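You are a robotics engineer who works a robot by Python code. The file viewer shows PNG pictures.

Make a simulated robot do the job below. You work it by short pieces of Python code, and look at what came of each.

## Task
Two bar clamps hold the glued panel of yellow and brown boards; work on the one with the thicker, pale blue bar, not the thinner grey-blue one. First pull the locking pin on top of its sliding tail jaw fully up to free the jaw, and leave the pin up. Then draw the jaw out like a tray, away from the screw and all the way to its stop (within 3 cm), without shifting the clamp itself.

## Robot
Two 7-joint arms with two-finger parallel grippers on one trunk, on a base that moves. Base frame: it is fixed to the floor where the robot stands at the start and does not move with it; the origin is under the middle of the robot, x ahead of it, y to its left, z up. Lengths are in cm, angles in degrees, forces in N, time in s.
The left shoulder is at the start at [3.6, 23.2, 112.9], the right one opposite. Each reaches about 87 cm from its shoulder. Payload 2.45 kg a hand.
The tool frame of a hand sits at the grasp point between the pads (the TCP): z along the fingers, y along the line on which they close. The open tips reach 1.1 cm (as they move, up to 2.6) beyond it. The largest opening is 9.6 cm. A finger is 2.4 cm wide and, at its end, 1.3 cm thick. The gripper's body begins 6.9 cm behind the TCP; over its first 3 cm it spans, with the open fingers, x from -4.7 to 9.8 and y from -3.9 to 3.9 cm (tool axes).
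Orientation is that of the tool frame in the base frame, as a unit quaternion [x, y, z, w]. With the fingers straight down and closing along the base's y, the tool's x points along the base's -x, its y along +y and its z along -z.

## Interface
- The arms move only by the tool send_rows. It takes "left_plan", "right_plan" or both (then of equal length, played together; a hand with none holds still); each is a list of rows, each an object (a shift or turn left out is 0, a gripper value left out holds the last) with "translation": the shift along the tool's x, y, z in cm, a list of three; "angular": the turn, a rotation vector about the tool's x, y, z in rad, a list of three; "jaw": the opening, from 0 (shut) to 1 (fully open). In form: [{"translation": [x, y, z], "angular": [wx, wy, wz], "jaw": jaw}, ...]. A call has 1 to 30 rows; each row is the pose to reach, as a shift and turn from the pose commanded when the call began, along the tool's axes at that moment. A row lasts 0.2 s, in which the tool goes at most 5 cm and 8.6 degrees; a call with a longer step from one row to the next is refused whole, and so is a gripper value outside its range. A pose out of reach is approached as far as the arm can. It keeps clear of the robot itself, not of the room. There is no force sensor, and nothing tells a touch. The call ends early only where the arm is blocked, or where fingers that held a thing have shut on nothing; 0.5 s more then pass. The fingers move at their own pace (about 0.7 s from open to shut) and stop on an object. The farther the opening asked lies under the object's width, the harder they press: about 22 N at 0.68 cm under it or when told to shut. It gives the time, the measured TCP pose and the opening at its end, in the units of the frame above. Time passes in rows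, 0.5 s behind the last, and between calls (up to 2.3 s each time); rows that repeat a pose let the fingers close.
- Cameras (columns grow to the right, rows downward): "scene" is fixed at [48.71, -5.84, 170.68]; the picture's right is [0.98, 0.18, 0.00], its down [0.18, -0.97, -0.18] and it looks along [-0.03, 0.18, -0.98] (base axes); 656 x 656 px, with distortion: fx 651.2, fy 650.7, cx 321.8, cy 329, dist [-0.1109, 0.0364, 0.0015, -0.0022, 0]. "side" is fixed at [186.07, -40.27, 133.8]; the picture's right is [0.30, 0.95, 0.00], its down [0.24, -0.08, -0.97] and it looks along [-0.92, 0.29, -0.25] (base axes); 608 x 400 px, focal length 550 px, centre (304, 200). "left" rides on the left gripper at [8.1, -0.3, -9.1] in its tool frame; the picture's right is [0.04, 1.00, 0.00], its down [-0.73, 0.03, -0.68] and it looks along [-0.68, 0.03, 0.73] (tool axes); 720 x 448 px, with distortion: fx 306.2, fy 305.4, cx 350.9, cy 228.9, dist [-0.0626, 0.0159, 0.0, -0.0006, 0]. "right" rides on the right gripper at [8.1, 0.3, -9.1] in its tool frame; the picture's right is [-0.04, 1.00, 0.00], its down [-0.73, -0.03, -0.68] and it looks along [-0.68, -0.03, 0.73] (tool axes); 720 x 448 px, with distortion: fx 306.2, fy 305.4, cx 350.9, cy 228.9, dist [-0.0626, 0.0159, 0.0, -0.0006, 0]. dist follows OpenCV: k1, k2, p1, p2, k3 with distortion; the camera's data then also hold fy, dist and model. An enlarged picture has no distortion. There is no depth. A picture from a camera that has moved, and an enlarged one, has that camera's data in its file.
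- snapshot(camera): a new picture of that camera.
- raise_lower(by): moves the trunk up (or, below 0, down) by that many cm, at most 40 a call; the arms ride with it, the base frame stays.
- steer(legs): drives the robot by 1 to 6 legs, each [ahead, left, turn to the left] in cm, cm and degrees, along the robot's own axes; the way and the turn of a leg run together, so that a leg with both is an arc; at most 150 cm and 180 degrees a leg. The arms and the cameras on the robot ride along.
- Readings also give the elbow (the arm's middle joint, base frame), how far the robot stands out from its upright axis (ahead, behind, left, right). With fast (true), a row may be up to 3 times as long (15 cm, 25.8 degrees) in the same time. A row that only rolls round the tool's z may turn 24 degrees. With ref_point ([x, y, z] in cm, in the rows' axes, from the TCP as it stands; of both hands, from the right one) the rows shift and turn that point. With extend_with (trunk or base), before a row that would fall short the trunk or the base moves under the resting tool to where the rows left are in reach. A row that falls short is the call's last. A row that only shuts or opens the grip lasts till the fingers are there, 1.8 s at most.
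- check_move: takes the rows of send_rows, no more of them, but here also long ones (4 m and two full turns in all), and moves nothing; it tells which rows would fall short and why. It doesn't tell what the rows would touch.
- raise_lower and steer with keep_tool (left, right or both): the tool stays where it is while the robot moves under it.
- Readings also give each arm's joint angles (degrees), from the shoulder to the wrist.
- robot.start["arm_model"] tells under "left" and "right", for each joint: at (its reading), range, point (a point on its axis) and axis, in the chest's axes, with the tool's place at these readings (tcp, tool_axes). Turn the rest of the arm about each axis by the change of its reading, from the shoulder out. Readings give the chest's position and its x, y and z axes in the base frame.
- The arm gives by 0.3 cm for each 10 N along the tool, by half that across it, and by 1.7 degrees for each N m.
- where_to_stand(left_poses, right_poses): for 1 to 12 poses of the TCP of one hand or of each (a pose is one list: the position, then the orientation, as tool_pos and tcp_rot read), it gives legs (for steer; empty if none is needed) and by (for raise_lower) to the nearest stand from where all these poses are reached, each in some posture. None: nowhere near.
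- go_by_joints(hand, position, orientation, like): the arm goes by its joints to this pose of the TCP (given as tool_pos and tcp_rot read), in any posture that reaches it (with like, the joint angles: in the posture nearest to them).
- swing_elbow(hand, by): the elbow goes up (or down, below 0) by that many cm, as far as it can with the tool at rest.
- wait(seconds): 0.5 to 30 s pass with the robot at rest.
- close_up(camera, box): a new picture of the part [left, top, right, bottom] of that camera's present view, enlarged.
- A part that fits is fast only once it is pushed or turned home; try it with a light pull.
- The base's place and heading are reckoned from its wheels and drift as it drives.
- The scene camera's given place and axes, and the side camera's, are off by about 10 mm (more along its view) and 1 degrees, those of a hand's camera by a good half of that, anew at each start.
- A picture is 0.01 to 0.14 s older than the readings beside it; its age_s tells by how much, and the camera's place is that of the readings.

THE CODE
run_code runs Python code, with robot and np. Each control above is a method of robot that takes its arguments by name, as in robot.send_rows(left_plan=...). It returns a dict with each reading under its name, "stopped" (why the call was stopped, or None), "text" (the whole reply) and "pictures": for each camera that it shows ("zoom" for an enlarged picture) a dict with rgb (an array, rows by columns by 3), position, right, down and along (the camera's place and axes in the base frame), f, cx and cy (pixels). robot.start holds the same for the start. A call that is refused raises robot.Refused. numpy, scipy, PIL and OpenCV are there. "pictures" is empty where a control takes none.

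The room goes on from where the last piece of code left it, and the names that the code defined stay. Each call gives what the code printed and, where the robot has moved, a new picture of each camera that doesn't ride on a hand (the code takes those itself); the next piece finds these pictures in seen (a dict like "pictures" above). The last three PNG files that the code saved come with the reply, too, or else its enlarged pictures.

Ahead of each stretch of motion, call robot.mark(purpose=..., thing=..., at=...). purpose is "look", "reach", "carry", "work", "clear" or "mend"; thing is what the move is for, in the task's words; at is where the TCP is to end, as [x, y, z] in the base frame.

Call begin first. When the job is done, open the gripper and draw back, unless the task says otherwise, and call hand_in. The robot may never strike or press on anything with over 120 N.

Request:
begin()

```text
The code runs in /workdir/runs/start0.
t: 0.0
left_tool_pos: [56.85, 26.23, 107.49]
left_tcp_rot: [-0.001, 1.0, -0.001, 0.0]
left_opening: 9.59
left_joint angles: [96.2, 38.1, -65.3, 78.5, 85.9, -115.4, 39.7]
left_elbow: [32.35, 42.18, 115.12]
right_tool_pos: [49.48, -21.2, 111.74]
right_tcp_rot: [0.001, 1.0, 0.0, 0.0]
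right_opening: 9.6
right_joint angles: [118.9, 42.4, -91.0, 94.1, -70.7, 103.7, -126.0]
right_elbow: [28.7, -44.51, 124.52]
trunk travel left (down, up): [-29.8, 26.9]
robot x, y, heading: [-0.09, 0.6, 0.2]
stands out: [62.3, 30.9, 50.2, 51.0]
chest position: [2.31, -0.07, 113.05]
chest axes: [[0.9966, 0.0, -0.0826], [0.0, 1.0, -0.0001], [0.0826, 0.0001, 0.9966]]
at 0 s; pictures: scene, side
```

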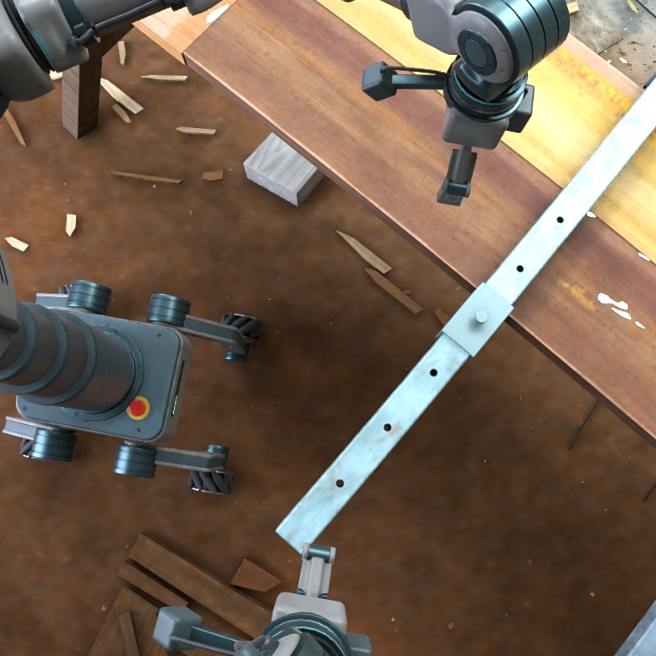

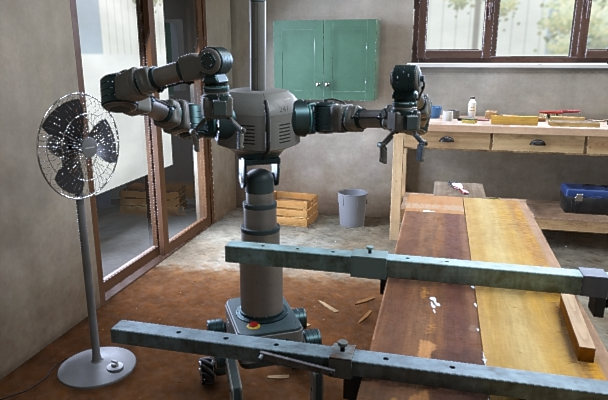

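```python
from PIL import Image
print(robot.start.keys())
print(robot.start['arm_model'])
def save(p,name):
    Image.fromarray(p['rgb'].astype('uint8')).save(name)
P={}
P['scene_z']=robot.close_up(camera='scene',box=[420,260,540,380])['pictures']['zoom']
P['side_z']=robot.close_up(camera='side',box=[320,220,430,300])['pictures']['zoom']
save(P['scene_z'],'a.png');save(P['side_z'],'b.png')
P['side_z2']=robot.close_up(camera='side',box=[90,200,608,400])['pictures']['zoom']
save(P['side_z2'],'c.png')
for k,v in P.items(): print(k,{a:b for a,b in v.items() if a!='rgb'}, v['rgb'].shape)
```

```text
dict_keys(['stopped', 'text', 't', 'left_tool_pos', 'left_tcp_rot', 'left_opening', 'left_joint angles', 'left_elbow', 'right_tool_pos', 'right_tcp_rot', 'right_opening', 'right_joint angles', 'right_elbow', 'trunk travel left (down, up)', 'robot x, y, heading', 'stands out', 'chest position', 'chest axes', 'pictures', 'arm_model'])
{'left': {'at': [96.21, 38.12, -65.29, 78.46, 85.9, -115.39, 39.75], 'range': [[-66.0, 170.0], [-23.0, 147.0], [-147.0, 147.0], [2.0, 144.0], [-164.0, 164.0], [-115.0, 115.0], [-172.0, 172.0]], 'point': [[1.45, 16.13, 0.1], [1.45, 23.23, 0.1], [9.5, 29.58, 1.01], [29.83, 42.24, 4.61], [38.5, 38.67, 9.51], [52.63, 26.24, 20.0], [53.1, 26.24, 14.52]], 'axis': [[0.0, -1.0, -0.0001], [-0.113, -0.0001, 0.9936], [-0.7817, -0.6173, -0.089], [0.359, -0.3287, -0.8735], [-0.6561, 0.5768, -0.4867], [-0.6365, -0.7694, -0.0539], [-0.0851, 0.0006, 0.9964]], 'slides': [False, False, False, False, False, False, False], 'tcp': [54.39, 26.23, -0.59], 'tool_axes': [[-0.9964, -0.0009, -0.0851], [-0.0008, 1.0, -0.0007], [0.0851, -0.0006, -0.9964]]}, 'right': {'at': [118.9, 42.44, -91.05, 94.14, -70.72, 103.71, -126.05], 'range': [[-66.0, 170.0], [-23.0, 147.0], [-147.0, 147.0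], [2.0, 144.0], [-164.0, 164.0], [-115.0, 115.0], [-172.0, 172.0]], 'point': [[1.45, -16.15, 0.09], [1.45, -23.25, 0.09], [8.08, -30.2, 3.79], [25.38, -44.17, 13.39], [33.05, -38.1, 17.45], [44.89, -21.2, 23.62], [45.37, -21.19, 18.14]], 'axis': [[0.0, -1.0, -0.0001], [0.4875, 0.0001, -0.8731], [0.6443, -0.6749, 0.3597], [-0.4766, 0.0134, 0.879], [0.5499, 0.7846, 0.2862], [-0.8048, 0.5895, -0.0698], [0.0867, 0.0005, -0.9962]], 'slides': [False, False, False, False, False, False, False], 'tcp': [46.68, -21.19, 3.03], 'tool_axes': [[-0.9962, 0.0013, -0.0867], [0.0012, 1.0, 0.0006], [0.0867, 0.0005, -0.9962]]}}
scene_z {'position': array([ 48.71,  -5.84, 170.68]), 'right': array([0.9831, 0.1831, 0.    ]), 'down': array([ 0.1802, -0.9673, -0.1784]), 'along': array([-0.0327,  0.1754, -0.984 ]), 'f': 3464.9, 'cx': -524.4, 'cy': 377.3, 'age_s': 0.059} (656, 656, 3)
side_z {'position': array([186.07, -40.27, 133.8 ]), 'right': array([0.302 , 0.9533, 0.    ]), 'down': array([ 0.2415, -0.0765, -0.9674]), 'along': array([-0.9222,  0.2921, -0.2533]), 'f': 2747.5, 'cx': -51.0, 'cy': -100.0, 'age_s': 0.101} (400, 608, 3)
side_z2 {'position': array([186.07, -40.27, 133.8 ]), 'right': array([0.302 , 0.9533, 0.    ]), 'down': array([ 0.2415, -0.0765, -0.9674]), 'along': array([-0.9222,  0.2921, -0.2533]), 'f': 645.0, 'cx': 251.2, 'cy': 165.3, 'age_s': 0.101} (400, 608, 3)
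at 0 s; pictures: a.png, b.png, c.png
```

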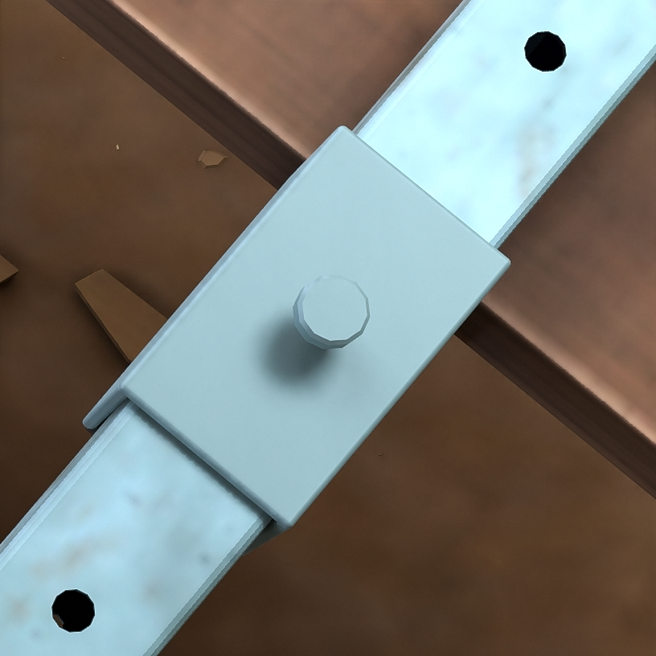

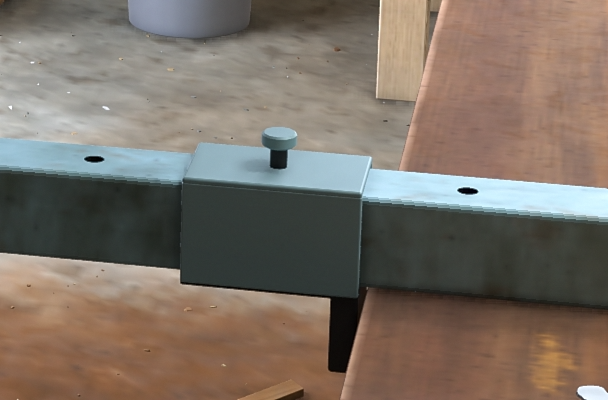

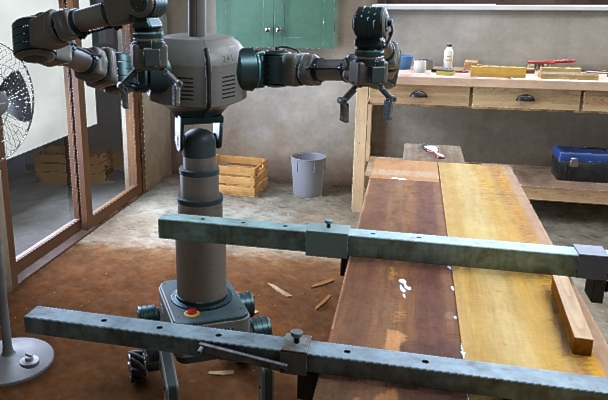

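```python
P['L0']=robot.snapshot(camera='left')['pictures']['left']
P['R0']=robot.snapshot(camera='right')['pictures']['right']
save(P['L0'],'a.png');save(P['R0'],'b.png')
for k in ['L0','R0']: print(k,{a:b for a,b in P[k].items() if a!='rgb'})
```

```text
L0 {'position': array([ 48.87,  25.92, 116.57]), 'right': array([-4.080e-02,  9.992e-01, -7.000e-04]), 'down': array([0.7361, 0.0305, 0.6762]), 'along': array([ 0.6757,  0.0271, -0.7367]), 'f': 306.2, 'cx': 350.9, 'cy': 228.9, 'fy': 305.4, 'dist': array([-0.0626,  0.0159,  0.    , -0.0006,  0.    ]), 'model': 'radial', 'age_s': 0.015}
R0 {'position': array([ 41.35, -20.85, 120.76]), 'right': array([4.110e-02, 9.991e-01, 2.000e-04]), 'down': array([ 0.7339, -0.0303,  0.6786]), 'along': array([ 0.678 , -0.0278, -0.7345]), 'f': 306.2, 'cx': 350.9, 'cy': 228.9, 'fy': 305.4, 'dist': array([-0.0626,  0.0159,  0.    , -0.0006,  0.    ]), 'model': 'radial', 'age_s': 0.042}
at 0 s; pictures: a.png, b.png
```

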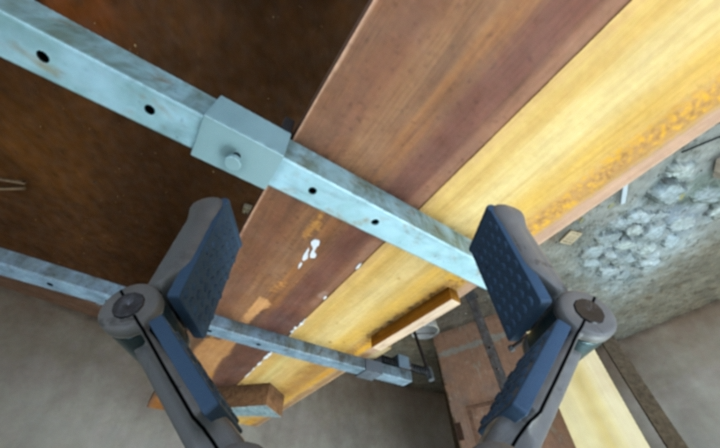

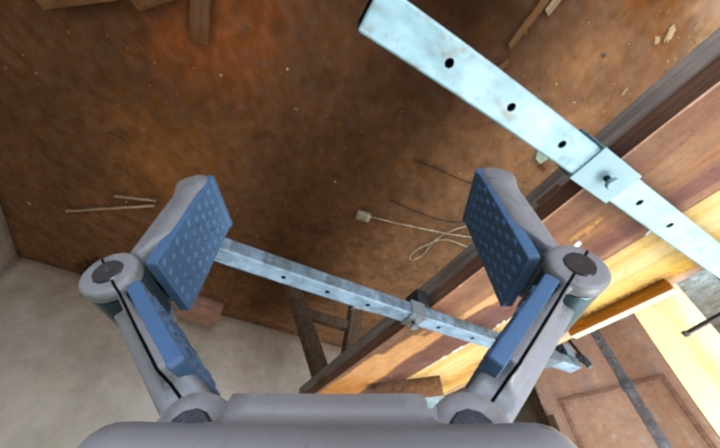

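```python
P['Lz']=robot.close_up(camera='left',box=[170,80,330,200])['pictures']['zoom']
P['Rz']=robot.close_up(camera='right',box=[540,120,680,220])['pictures']['zoom']
P['Rz2']=robot.close_up(camera='right',box=[340,260,500,360])['pictures']['zoom']
save(P['Lz'],'a.png');save(P['Rz'],'b.png');save(P['Rz2'],'c.png')
for k in ['Lz','Rz']: print(k,{a:b for a,b in P[k].items() if a!='rgb'},P[k]['rgb'].shape)
print({a:b for a,b in robot.start['pictures']['scene'].items() if a!='rgb'})
```

```text
Lz {'position': array([ 48.87,  25.92, 116.57]), 'right': array([-4.080e-02,  9.992e-01, -7.000e-04]), 'down': array([0.7361, 0.0305, 0.6762]), 'along': array([ 0.6757,  0.0271, -0.7367]), 'f': 1100.0, 'cx': 732.9, 'cy': 554.0, 'age_s': 0.015} (450, 720, 3)
Rz {'position': array([ 41.35, -20.85, 120.76]), 'right': array([4.110e-02, 9.991e-01, 2.000e-04]), 'down': array([ 0.7339, -0.0303,  0.6786]), 'along': array([ 0.678 , -0.0278, -0.7345]), 'f': 1289.5, 'cx': -784.8, 'cy': 488.5, 'age_s': 0.042} (450, 720, 3)
{'position': array([ 48.71,  -5.84, 170.68]), 'right': array([0.9831, 0.1831, 0.    ]), 'down': array([ 0.1802, -0.9673, -0.1784]), 'along': array([-0.0327,  0.1754, -0.984 ]), 'f': 651.2, 'cx': 321.8, 'cy': 329.0, 'fy': 650.7, 'dist': array([-0.1109,  0.0364,  0.0015, -0.0022,  0.    ]), 'model': 'radial', 'age_s': 0.059}
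at 0 s; pictures: a.png, b.png, c.png
```

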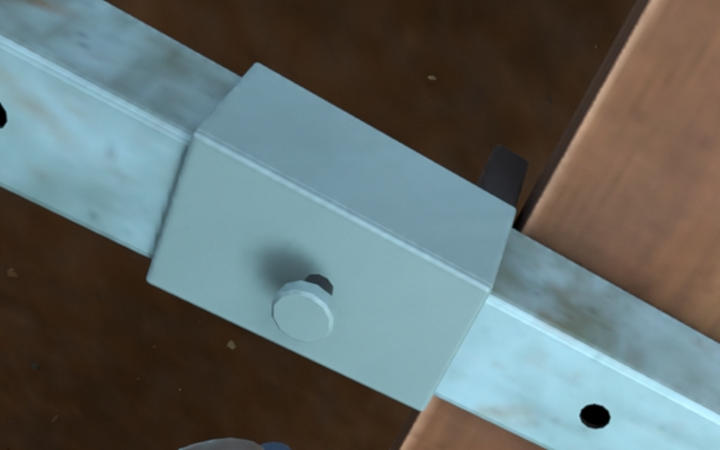

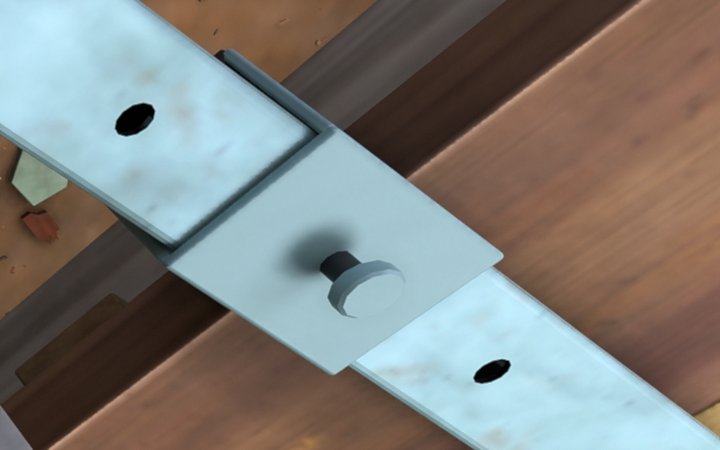

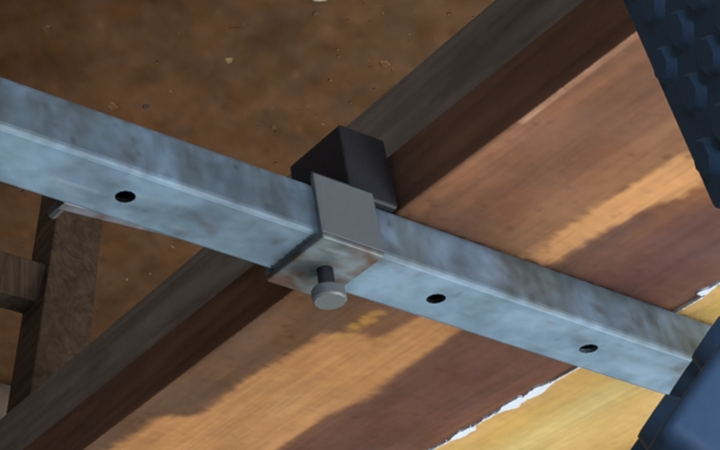

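```python
import cv2
from scipy.spatial.transform import Rotation as Rot
P['scene']=robot.start['pictures']['scene'];P['side']=robot.start['pictures']['side']
def ray(p,uv):
    if 'dist' in p:
        K=np.array([[p['f'],0,p['cx']],[0,p.get('fy',p['f']),p['cy']],[0,0,1]])
        x,y=cv2.undistortPoints(np.array([[uv]],float),K,np.array(p['dist'],float))[0,0]
    else:
        x=(uv[0]-p['cx'])/p['f'];y=(uv[1]-p['cy'])/p['f']
    d=np.array(p['along'])+x*np.array(p['right'])+y*np.array(p['down'])
    return np.array(p['position'],float),d/np.linalg.norm(d)
def tri(obs):
    A=np.zeros((3,3));b=np.zeros(3);rs=[]
    for k,uv in obs:
        o,d=ray(P[k] if isinstance(k,str) else k,uv);M=np.eye(3)-np.outer(d,d);A+=M;b+=M@o;rs.append((o,M))
    X=np.linalg.solve(A,b)
    return X.round(2),[round(float(np.linalg.norm(M@(X-o))),2) for o,M in rs]
def onz(k,uv,z):
    o,d=ray(P[k] if isinstance(k,str) else k,uv);return (o+d*(z-o[2])/d[2]).round(2)
def proj(p,X):
    v=np.array(X,float)-p['position'];c=np.array([v@p['right'],v@p['down'],v@p['along']])
    if 'dist' in p:
        K=np.array([[p['f'],0,p['cx']],[0,p.get('fy',p['f']),p['cy']],[0,0,1]])
        return cv2.projectPoints(c[None],np.zeros(3),np.zeros(3),K,np.array(p['dist'],float))[0][0,0]
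    return np.array([p['cx']+p['f']*c[0]/c[2],p['cy']+p['f']*c[1]/c[2]])
F={
'pin':[('scene_z',(333,309)),('side_z',(279.5,132)),('Lz',(302,315)),('Rz',(374,297))],
'A(screw,robot side)':[('scene_z',(343,126)),('side_z',(371,156)),('Lz',(491,289)),('Rz',(503,256))],
'B(screw,far)':[('scene_z',(510,262)),('side_z',(362,192)),('Lz',(424,410)),('Rz',(334,374))],
'C(tail,far)':[('scene_z',(290,528)),('side_z',(184,180)),('Lz',(147,279)),('Rz',(167,267))],
'D(tail,robot side)':[('scene_z',(122,386)),('side_z',(199,143)),('Lz',(197,131)),('Rz',(333,127))],
'h+1':[('scene_z',(545,51)),('side_z',(468,190.5)),('Lz',(595,416)),('Rz',(492,371))],
'h-1':[('scene_z',(73,610)),('side_z',(94,159)),('Rz',(135,119)),('L0',(149.5,110))],
'h-2':[('scene',(387.5,427)),('R0',(511.5,107)),('L0',(42.5,56))],
'h-3':[('scene',(340,483)),('R0',(449.5,63))],
'h+2':[('scene',(560,219.5)),('R0',(669.5,225)),('L0',(375,222))],
}
for k,o in F.items():
    print(k,tri(o), 'hands only', tri([x for x in o if x[0][0] in 'LR'])if sum(x[0][0] in 'LR' for x in o)>1 else '')
```

```text
pin (array([66.18, 14.44, 87.47]), [0.12, 0.68, 0.69, 0.55]) hands only (array([65.78, 13.92, 87.73]), [0.38, 0.38])
A(screw,robot side) (array([66.16, 19.66, 85.53]), [0.12, 0.63, 0.63, 0.57]) hands only (array([65.77, 19.15, 85.8 ]), [0.4, 0.4])
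B(screw,far) (array([70.8 , 16.9 , 85.57]), [0.11, 0.63, 0.64, 0.57]) hands only (array([70.41, 16.42, 85.8 ]), [0.41, 0.41])
C(tail,far) (array([66.23,  9.21, 85.54]), [0.2, 0.75, 0.75, 0.66]) hands only (array([65.8 ,  8.67, 85.82]), [0.45, 0.45])
D(tail,robot side) (array([61.53, 11.99, 85.51]), [0.26, 0.74, 0.7, 0.74]) hands only (array([61.16, 11.43, 85.66]), [0.47, 0.47])
h+1 (array([71.14, 22.63, 85.13]), [0.09, 0.56, 0.63, 0.48]) hands only (array([70.7 , 22.11, 85.48]), [0.36, 0.36])
h-1 (array([61.24,  6.24, 85.25]), [0.26, 0.8, 0.82, 0.79]) hands only (array([60.86,  5.63, 85.46]), [0.54, 0.54])
h-2 (array([56.13, -2.27, 85.51]), [0.69, 0.84, 0.47]) hands only (array([55.85, -2.61, 85.52]), [0.56, 0.56])
h-3 (array([51.64, -9.9 , 81.79]), [0.43, 0.43]) hands only 
h+2 (array([75.76, 30.51, 85.41]), [0.31, 0.36, 0.33]) hands only (array([75.58, 30.25, 85.5 ]), [0.29, 0.29])
at 0 s; pictures: none, as the robot has not moved
```

```python
P['side_tail']=robot.close_up(camera='side',box=[210,220,330,290])['pictures']['zoom']
P['side_head']=robot.close_up(camera='side',box=[488,250,608,330])['pictures']['zoom']
P['scene_tail']=robot.close_up(camera='scene',box=[260,430,400,570])['pictures']['zoom']
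save(P['side_tail'],'a.png');save(P['side_head'],'b.png');save(P['scene_tail'],'c.png')
```

```text
at 0 s; pictures: a.png, b.png, c.png
```

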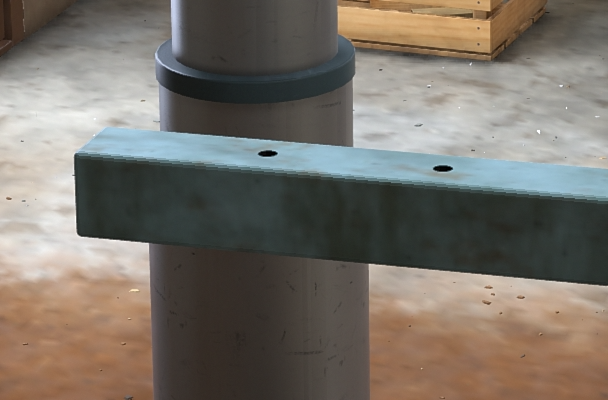

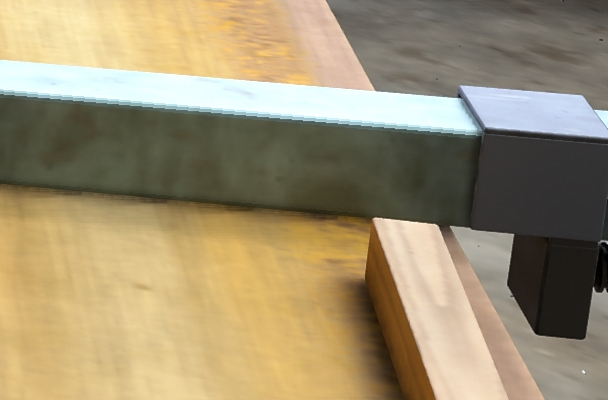

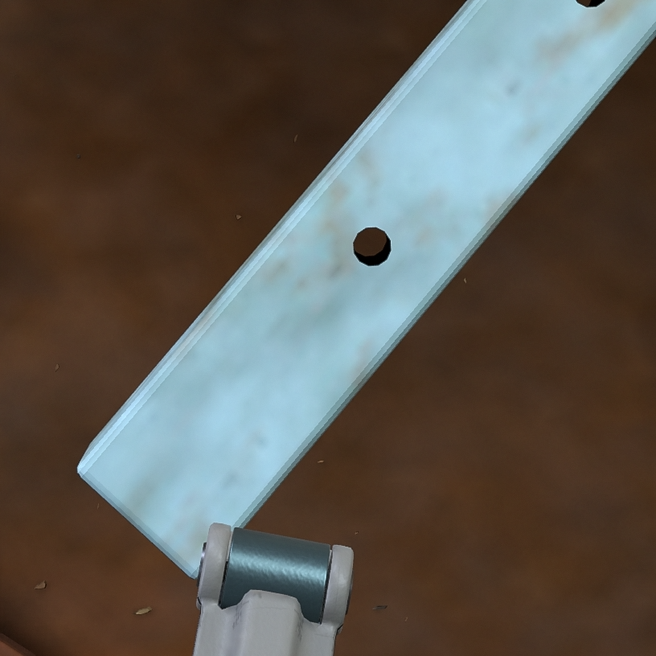

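```python
from scipy.optimize import least_squares
F['h-3']=[('scene_tail',(372,246)),('side_tail',(268,153.5)),('R0',(449.5,63))]
F['h-2']=[('scene',(387.5,427)),('side_tail',(443,168.5)),('R0',(511.5,107)),('L0',(42.5,56))]
F['endD']=[('scene_tail',(81,470)),('side_tail',(107,127))]
def camof(k):
    return 'scene' if k.startswith('scene') else 'side' if k.startswith('side') else k[0]
def corrected(p,c):
    Rm=np.array([p['right'],p['down'],p['along']],float).T
    R2=Rm@Rot.from_rotvec(c[3:]).as_matrix()
    q=dict(p);q['position']=np.array(p['position'])+Rm@c[:3];q['right'],q['down'],q['along']=R2.T
    return q
cams=['scene','side','L','R']
def bundle(F):
    names=list(F);X0=np.array([tri(F[n])[0] for n in names])
    def res(v):
        C={c:v[6*i:6*i+6] for i,c in enumerate(cams)};X=v[24:].reshape(-1,3);r=[]
        for c in cams:
            s=1 if c[0]=='s' else .55
            r+=list(C[c][:3]/(np.array([.6,.6,1.])*s))+list(C[c][3:]/np.radians(.6*s))
        Q={}
        for n,x in zip(names,X):
            for k,uv in F[n]:
                if k not in Q:Q[k]=corrected(P[k],C[camof(k)])
                r+=list((proj(Q[k],x)-uv)/(2 if P[k]['f']>800 else .7))
        return np.array(r)
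    s=least_squares(res,np.r_[np.zeros(24),X0.ravel()])
    cov=np.linalg.inv(s.jac.T@s.jac)
    return {c:s.x[6*i:6*i+6] for i,c in enumerate(cams)},dict(zip(names,s.x[24:].reshape(-1,3))),s,np.sqrt(np.diag(cov))
C,X,s,sd=bundle(F)
for c in C:print(c,C[c][:3].round(2),np.degrees(C[c][3:]).round(2))
for n in X:print(n,X[n].round(2))
print(s.cost,sd[24:27])
u=X['h+2']-X['h-3'];u/=np.linalg.norm(u);print(u,np.degrees(np.arctan2(u[1],u[0])))
for n in X:print(n,round((X[n]-X['pin'])@u,2))
def Rdown(yaw):
    return Rot.from_euler('z',yaw,degrees=True)*Rot.from_quat([0,1,0,0])
def rows_from(p0,R0,poses):
    out=[]
    for p,R,j in poses:
        r={'translation':[float(a) for a in R0.inv().apply(np.array(p)-p0)],'angular':[float(a) for a in (R0.inv()*R).as_rotvec()]}
        if j is not None:r['jaw']=float(j)
        out.append(r)
    return out
yaw=np.degrees(np.arctan2(u[1],u[0]))
p0=np.array(robot.start['left_tool_pos']);R0=Rot.from_quat(robot.start['left_tcp_rot'])
pin=X['pin']
poses=[(pin+[0,0,8],Rdown(yaw),.4),(pin+[0,0,1],Rdown(yaw),.4),(pin+[0,0,4],Rdown(yaw),.4),(pin+[0,0,-3.5],Rdown(yaw),.8)]+[(pin+[0,0,-3.5]-u*d,Rdown(yaw),.8) for d in (10,20,30,36)]+[(pin+[0,0,10]-u*36,Rdown(yaw),.8)]
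print(robot.check_move(left_plan=rows_from(p0,R0,poses))['text'])
pr=np.array(robot.start['right_tool_pos']);Rr=Rot.from_quat(robot.start['right_tcp_rot'])
print(robot.check_move(right_plan=rows_from(pr,Rr,poses))['text'])
```

```text
scene [-0.46  0.15 -0.62] [-0.05 -0.28  0.6 ]
side [-0.22 -0.18 -0.55] [ 0.14 -0.51  0.11]
L [-0.11 -0.39 -0.08] [ 0.1  -0.03  0.41]
R [0.3  0.36 0.5 ] [-0.05  0.16 -0.23]
pin [65.58 13.86 87.82]
A(screw,robot side) [65.58 19.05 85.92]
B(screw,far) [70.16 16.31 85.92]
C(tail,far) [65.62  8.66 85.9 ]
D(tail,robot side) [61.01 11.44 85.82]
h+1 [70.48 22.   85.55]
h-1 [60.68  5.71 85.57]
h-2 [55.75 -2.42 85.62]
h-3 [ 50.87 -10.54  85.67]
h+2 [75.33 30.1  85.59]
endD [ 43.96 -17.9   85.66]
10.446608414176762 [0.3280509  0.27596654 0.39697028]
[ 0.51576125  0.8567308  -0.00163368] 58.95160208221194
pin 0.0
A(screw,robot side) 4.45
B(screw,far) 4.47
C(tail,far) -4.43
D(tail,robot side) -4.42
h+1 9.51
h-1 -9.5
h-2 -19.01
h-3 -28.49
h+2 18.95
endD -38.35
left hand would fall short: row 9 (row 9: the arm would meet the other arm; short by 11.9 cm and 0.0 degrees; the last pose is in reach with the trunk moved by 10.0 cm; with extend_with the robot looks for a place from which the rows are in reach)
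right hand would fall short: row 1, 2, 3, 4, 5, 6, 7, 8, 9 (row 1: joint 7 at its end (1 is at the shoulder); short by 12.8 cm and 18.0 degrees; another posture of the arm reaches the last pose; with extend_with the robot looks for a place from which the rows are in reach)
at 0 s; pictures: scene, side
```

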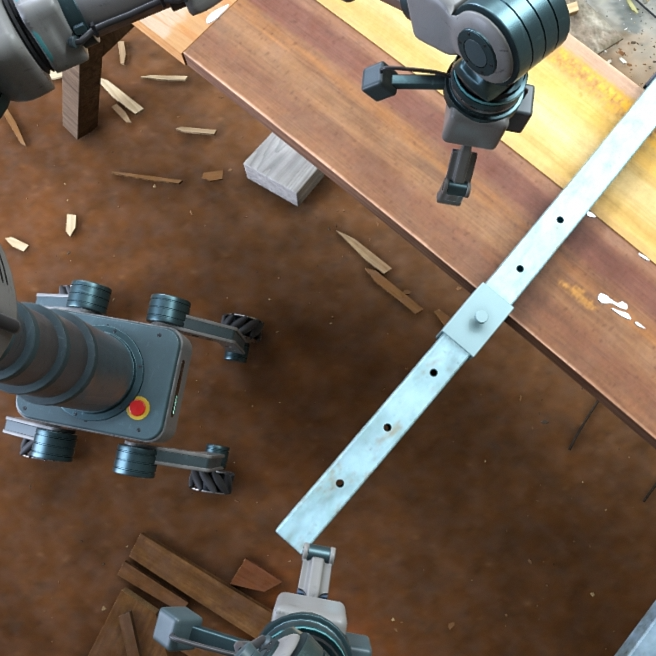

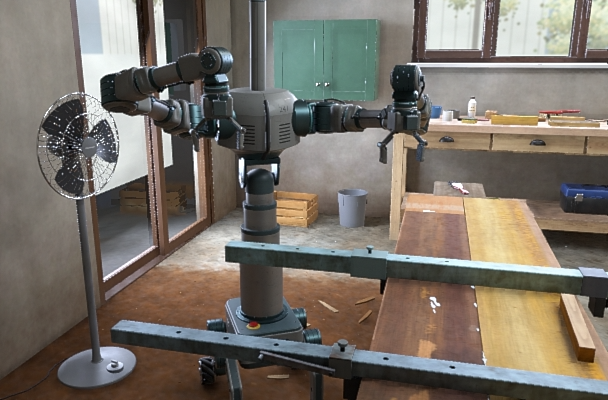

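```python
u[2]=0;u/=np.linalg.norm(u);n=np.array([-u[1],u[0],0])
print('fan',onz('side',(97,368),0))
print('leg',[onz('scene',q,0) for q in [(246,177),(297,206),(323,178)]],'other',onz('scene',(78,138),0))
print('wheels',[onz('scene',q,5) for q in [(262,325),(232,485)]])
print('scraps',[onz('scene',q,0) for q in [(336,231),(390,271),(366,269),(420,311),(436,311),(212,176),(180,181),(280,582),(245,560),(140,535)]])
print('panel edge',[onz('scene',q,80.8) for q in [(185,55),(480,285),(655,435)]])
print('panel far edge',(onz('L0',(540,243),80.8)-pin)@u, 'block',[( (onz('L0',q,83)-pin)@u,(onz('L0',q,83)-pin)@n) for q in [(455,293),(375,345)]])
pl=np.array(robot.start['left_tool_pos']);Rl=Rot.from_quat(robot.start['left_tcp_rot'])
def test(bx,by,h,sL,yawL):
    T=Rot.from_euler('z',-h,degrees=True)
    f=lambda p:T.apply(np.array(p)-[bx,by,0])
    Rr_=T*Rdown(yaw-180);Rl_=T*Rdown(yawL)
    R=[(f(pin+[0,0,8]),Rr_,.4),(f(pin+[0,0,1]),Rr_,.4),(f(pin+[0,0,4]),Rr_,.4),(f(pin+[0,0,-3]),Rr_,.8)]+[(f(pin+[0,0,-3]-u*d),Rr_,.8) for d in (10,20,30,36)]+[(f(pin+[0,0,12]-u*32),Rr_,.8)]
    L=[(f(pin+u*sL+[0,0,8]),Rl_,.8)]+[(f(pin+u*sL+[0,0,-3.3]),Rl_,.8)]*7+[(f(pin+u*sL+[0,0,10]),Rl_,.8)]
    print((bx,by,h,sL,round(yawL)),robot.check_move(left_plan=rows_from(pl,Rl,L),right_plan=rows_from(pr,Rr,R))['text'])
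for a in [(14,4,0,20,yaw-180),(17,5,0,27,yaw),(16,10,-15,27,yaw),(16,10,-20,20,yaw-180),(15,6,-8,27,yaw)]:
    test(*a)
q=lambda p,R:[float(a) for a in list(p)+list(R.as_quat())]
print(robot.where_to_stand(left_poses=[q(pin+u*27+[0,0,-3.3],Rdown(yaw))],right_poses=[q(pin+[0,0,z]-u*d,Rdown(yaw-180)) for z,d in [(8,0),(-3,0),(-3,34)]])['text'])
```

```text
fan [-48.39 -62.3    0.  ]
leg [array([14.23, 63.33,  0.  ]), array([29.95, 57.42,  0.  ]), array([35.51, 66.94,  0.  ])] other [-36.29  66.89   0.  ]
wheels [array([27.79, 21.9 ,  5.  ]), array([ 28.45, -19.3 ,   5.  ])]
scraps [array([41.87, 52.23, -0.  ]), array([58.32, 43.73,  0.  ]), array([51.8 , 43.07,  0.  ]), array([68.08, 34.26,  0.  ]), array([72.33, 35.06,  0.  ]), array([ 4.74, 61.94,  0.  ]), array([-3.83, 58.9 ,  0.  ]), array([ 44.61, -41.16,   0.  ]), array([ 34.85, -37.49,   0.  ]), array([  7.16, -36.61,   0.  ])]
panel edge [array([16.83, 49.05, 80.8 ]), array([66.83, 20.64, 80.8 ]), array([94.65,  3.91, 80.8 ])]
panel far edge 48.33692116920493 block [(np.float64(43.826369074258984), np.float64(-8.099231267655842)), (np.float64(43.487161009230704), np.float64(-32.7218111058576))]
(14, 4, 0, 20, -121) every row is in reach
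(17, 5, 0, 27, 59) every row is in reach
(16, 10, -15, 27, 59) every row is in reach
(16, 10, -20, 20, -121) every row is in reach
(15, 6, -8, 27, 59) every row is in reach
legs: [[22.5, 15.0, 0.0], [0.0, 0.0, -15.0]]
by: 0.0
at 0 s; pictures: scene, side
```

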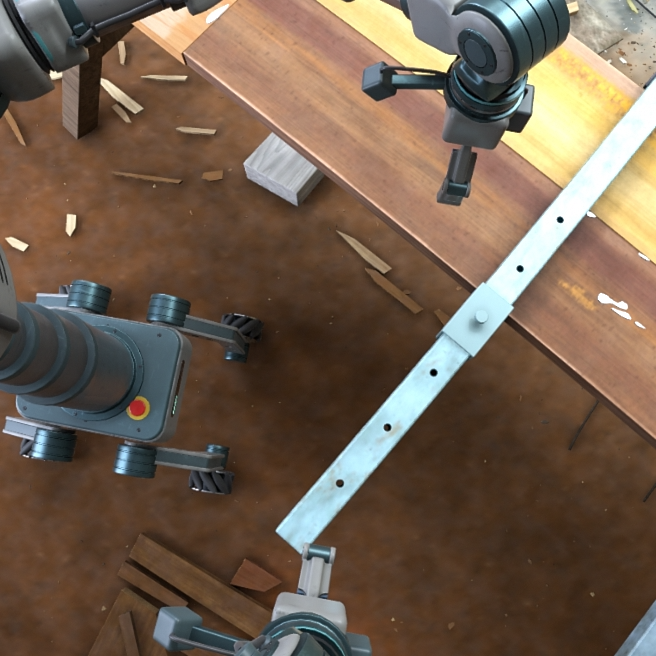

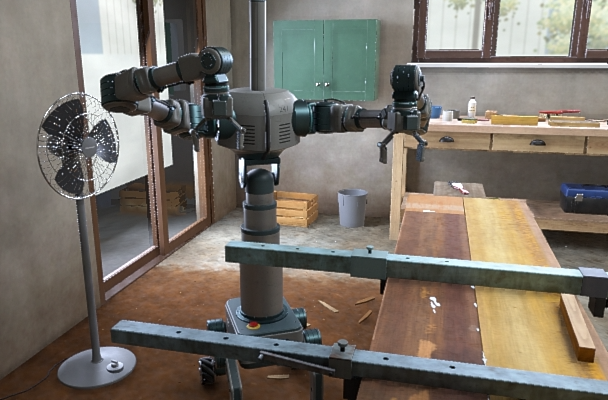

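```python
test(18,9,-12,28,yaw)
robot.mark(purpose='reach',thing='pale blue bar clamp',at=[65.6,13.9,89.0])
r=robot.steer(legs=[[17.0,10.2,-12]])
print(r['text'])
P['L1']=robot.snapshot(camera='left')['pictures']['left']
r=robot.snapshot(camera='right');P['R1']=r['pictures']['right']
save(P['L1'],'a.png');save(P['R1'],'b.png')
print(r.keys())
```

```text
(18, 9, -12, 28, 59) every row is in reach
t: 2.2
left_tool_pos: [78.48, 22.05, 107.44]
left_tcp_rot: [0.103, 0.995, -0.001, -0.002]
left_opening: 9.59
left_joint angles: [96.2, 38.1, -65.3, 78.4, 85.9, -115.4, 39.7]
left_elbow: [57.99, 42.85, 115.25]
right_tool_pos: [61.37, -22.66, 111.82]
right_tcp_rot: [0.106, 0.994, -0.001, -0.001]
right_opening: 9.6
right_joint angles: [118.9, 42.4, -91.0, 94.2, -70.7, 103.8, -126.0]
right_elbow: [36.22, -40.88, 123.93]
trunk travel left (down, up): [-29.8, 26.9]
robot x, y, heading: [17.58, 8.38, -11.8]
stands out: [62.2, 30.9, 50.2, 51.0]
chest position: [19.55, 7.84, 112.98]
chest axes: [[0.9749, -0.207, -0.0823], [0.2076, 0.9782, -0.0004], [0.0805, -0.0167, 0.9966]]
dict_keys(['stopped', 'text', 'taken', 'pictures'])
at 2 s; pictures: scene, side, a.png, b.png
```

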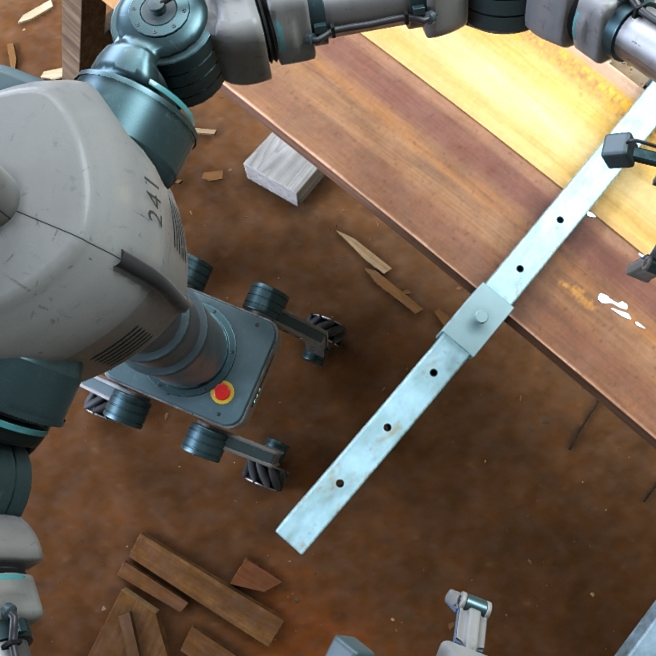

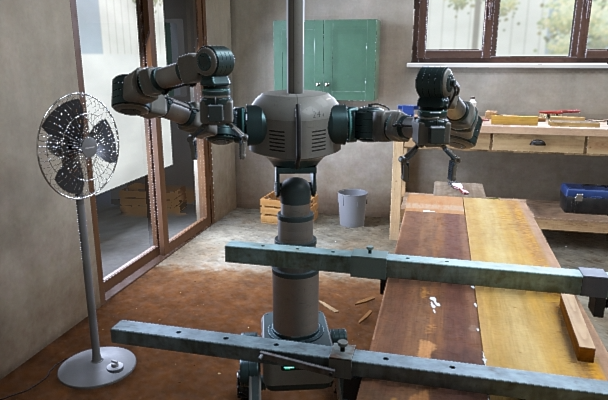

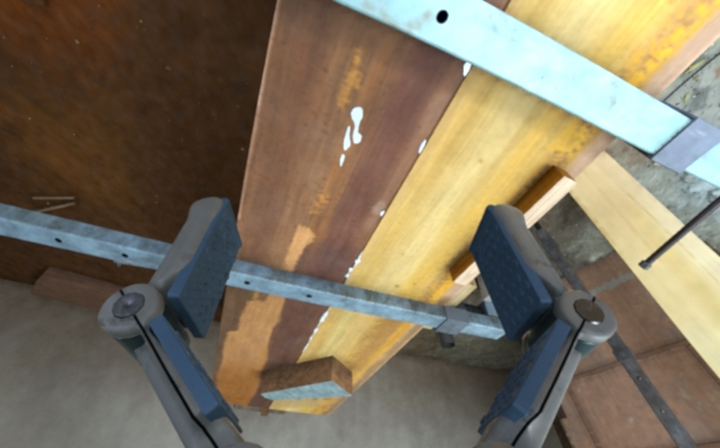

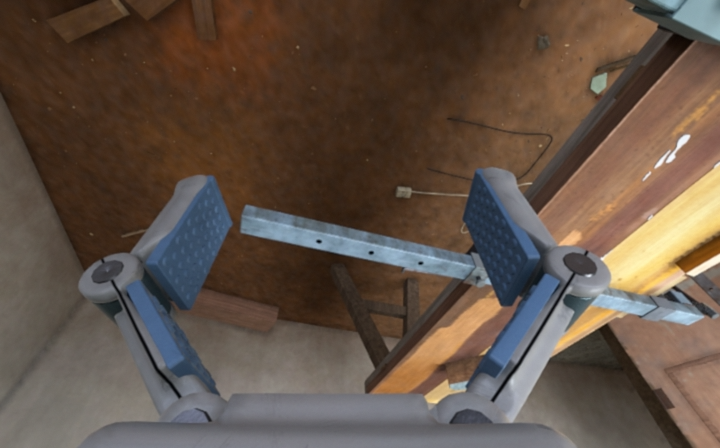

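```python
from scipy.spatial.transform import Slerp
cmd={'left':(np.array([78.48,22.05,107.44]),Rot.from_quat([0.103,0.995,-0.001,-0.002])),
     'right':(np.array([61.37,-22.66,111.82]),Rot.from_quat([0.106,0.994,-0.001,-0.001]))}
def ease(N):
    v=np.minimum(1,np.minimum(np.arange(N)+1,N-np.arange(N))/3.);return np.cumsum(v)/v.sum()
def path(hand,p,R,N,j0=None,j1=None,zpow=1):
    p0,R0=cmd[hand];rv=(R0.inv()*R).as_rotvec();out=[]
    for t in ease(N):
        q=p0+(np.array(p)-p0)*np.array([t,t,t**zpow])
        out.append((q,R0*Rot.from_rotvec(rv*t),None if j1 is None else min(1,max(0,j0+(j1-j0)*t))))
    return out
def send(check=False,**pl):
    kw={h+'_plan':rows_from(*cmd[h],v) for h,v in pl.items()}
    if check:
        t=robot.check_move(**kw)['text'];print(t);return 'every row' in t
    r=robot.send_rows(**kw)
    for h,v in pl.items():cmd[h]=(np.array(v[-1][0]),v[-1][1])
    print('stopped',r['stopped'],'t',r['t'])
    for h in cmd:
        print(h,r[h+'_tool_pos'],'err',(np.array(r[h+'_tool_pos'])-cmd[h][0]).round(2),'rot',np.degrees((cmd[h][1].inv()*Rot.from_quat(r[h+'_tcp_rot'])).as_rotvec()).round(2),'open',r[h+'_opening'],r[h+'_joint angles'])
    if r['stopped']:print(r['text'])
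    return r
RL=Rdown(yaw);RR=Rdown(yaw-180)
pL=pin+u*28;pL[2]=92.5
pR=pin.copy();pR[2]=93.5
plan=dict(left=path('left',pL,RL,16,1,.8,1.5),right=path('right',pR,RR,16,1,.4,2))
if send(check=True,**plan):
    robot.mark(purpose='reach',thing='locking pin (right hand) and pale blue bar (left hand)',at=[float(a) for a in pR])
    r=send(**plan)
    P['L2']=robot.snapshot(camera='left')['pictures']['left']
    P['R2']=robot.snapshot(camera='right')['pictures']['right']
    save(P['L2'],'a.png');save(P['R2'],'b.png')
```

```text
every row is in reach
stopped None t 6.5
left [80.09, 37.92, 92.65] err [0.07 0.07 0.15] rot [0.   0.   0.29] open 7.8 [93.4, 58.4, -86.5, 80.9, 88.7, -92.3, 93.1]
right [65.68, 13.88, 93.56] err [0.1  0.02 0.06] rot [ 0.06 -0.1  -0.13] open 3.96 [110.5, -9.8, -107.4, 72.8, -68.6, 76.1, 6.6]
at 7 s; pictures: scene, side, a.png, b.png
```

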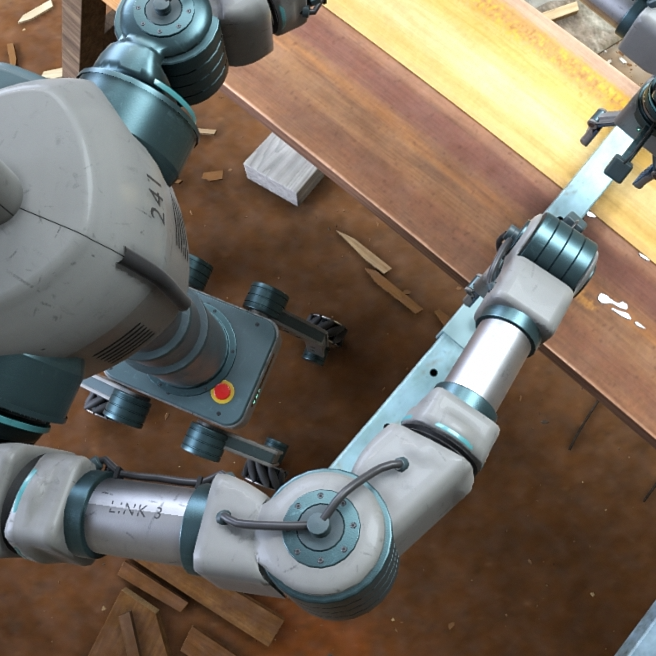

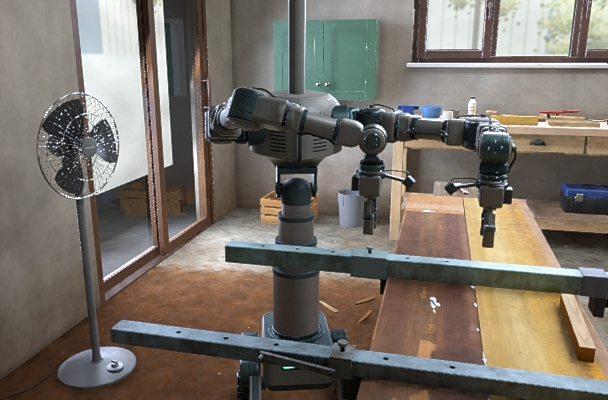

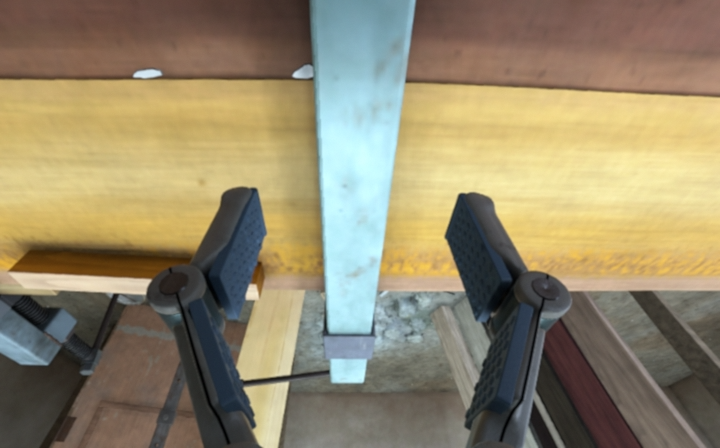

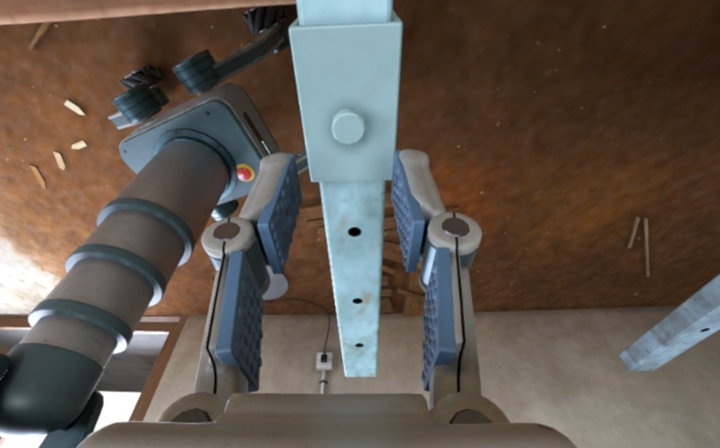

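```python
P['R2z']=robot.close_up(camera='right',box=[230,0,470,210])['pictures']['zoom']
P['side2z']=robot.close_up(camera='side',box=[320,205,430,285])['pictures']['zoom']
P['R2z2']=robot.close_up(camera='right',box=[270,210,440,390])['pictures']['zoom']
def save2(p,name,k=2):
    im=Image.fromarray(p['rgb'].astype('uint8'));im.resize((im.width*k,im.height*k),Image.BICUBIC).save(name)
save2(P['R2z'],'a.png');save2(P['side2z'],'b.png');save2(P['R2z2'],'c.png')
for k in ['R2z','R2z2']:
  for nme in X:
    print(k,nme,(proj(corrected(P[k],C['R']),X[nme])*2+.5).round(0))
for dz in (0,1,2,2.6):
    for sg in (-1,1):
        pt=np.array(r['right_tool_pos'])+[0,0,-dz]+sg*n*1.98
        print(dz,sg,(proj(corrected(P['side2z'],C['side']),pt)*2+.5).round(0),(proj(corrected(P['R2z'],C['R']),pt+u*1.1)*2+.5).round(0))
```

```text
R2z pin [705. 629.]
R2z A(screw,robot side) [457. 199.]
R2z B(screw,far) [925. 179.]
R2z C(tail,far) [887. 820.]
R2z D(tail,robot side) [556. 825.]
R2z h+1 [ 662. -480.]
R2z h-1 [ 729. 1029.]
R2z h-2 [ 741. 1306.]
R2z h-3 [ 749. 1485.]
R2z h+2 [  481. -4354.]
R2z endD [ 694. 1615.]
R2z2 pin [ 678. -323.]
R2z2 A(screw,robot side) [ 381. -837.]
R2z2 B(screw,far) [ 940. -860.]
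R2z2 C(tail,far) [895. -95.]
R2z2 D(tail,robot side) [500. -89.]
R2z2 h+1 [  626. -1648.]
R2z2 h-1 [707. 155.]
R2z2 h-2 [720. 485.]
R2z2 h-3 [730. 699.]
R2z2 h+2 [  410. -6276.]
R2z2 endD [664. 854.]
0 -1 [557. 221.] [927. 814.]
0 1 [577. 176.] [474. 826.]
1 -1 [556. 260.] [915. 750.]
1 1 [576. 213.] [489. 762.]
2 -1 [555. 298.] [904. 695.]
2 1 [575. 251.] [504. 706.]
2.6 -1 [555. 321.] [898. 664.]
2.6 1 [575. 273.] [511. 676.]
at 7 s; pictures: a.png, b.png, c.png
```

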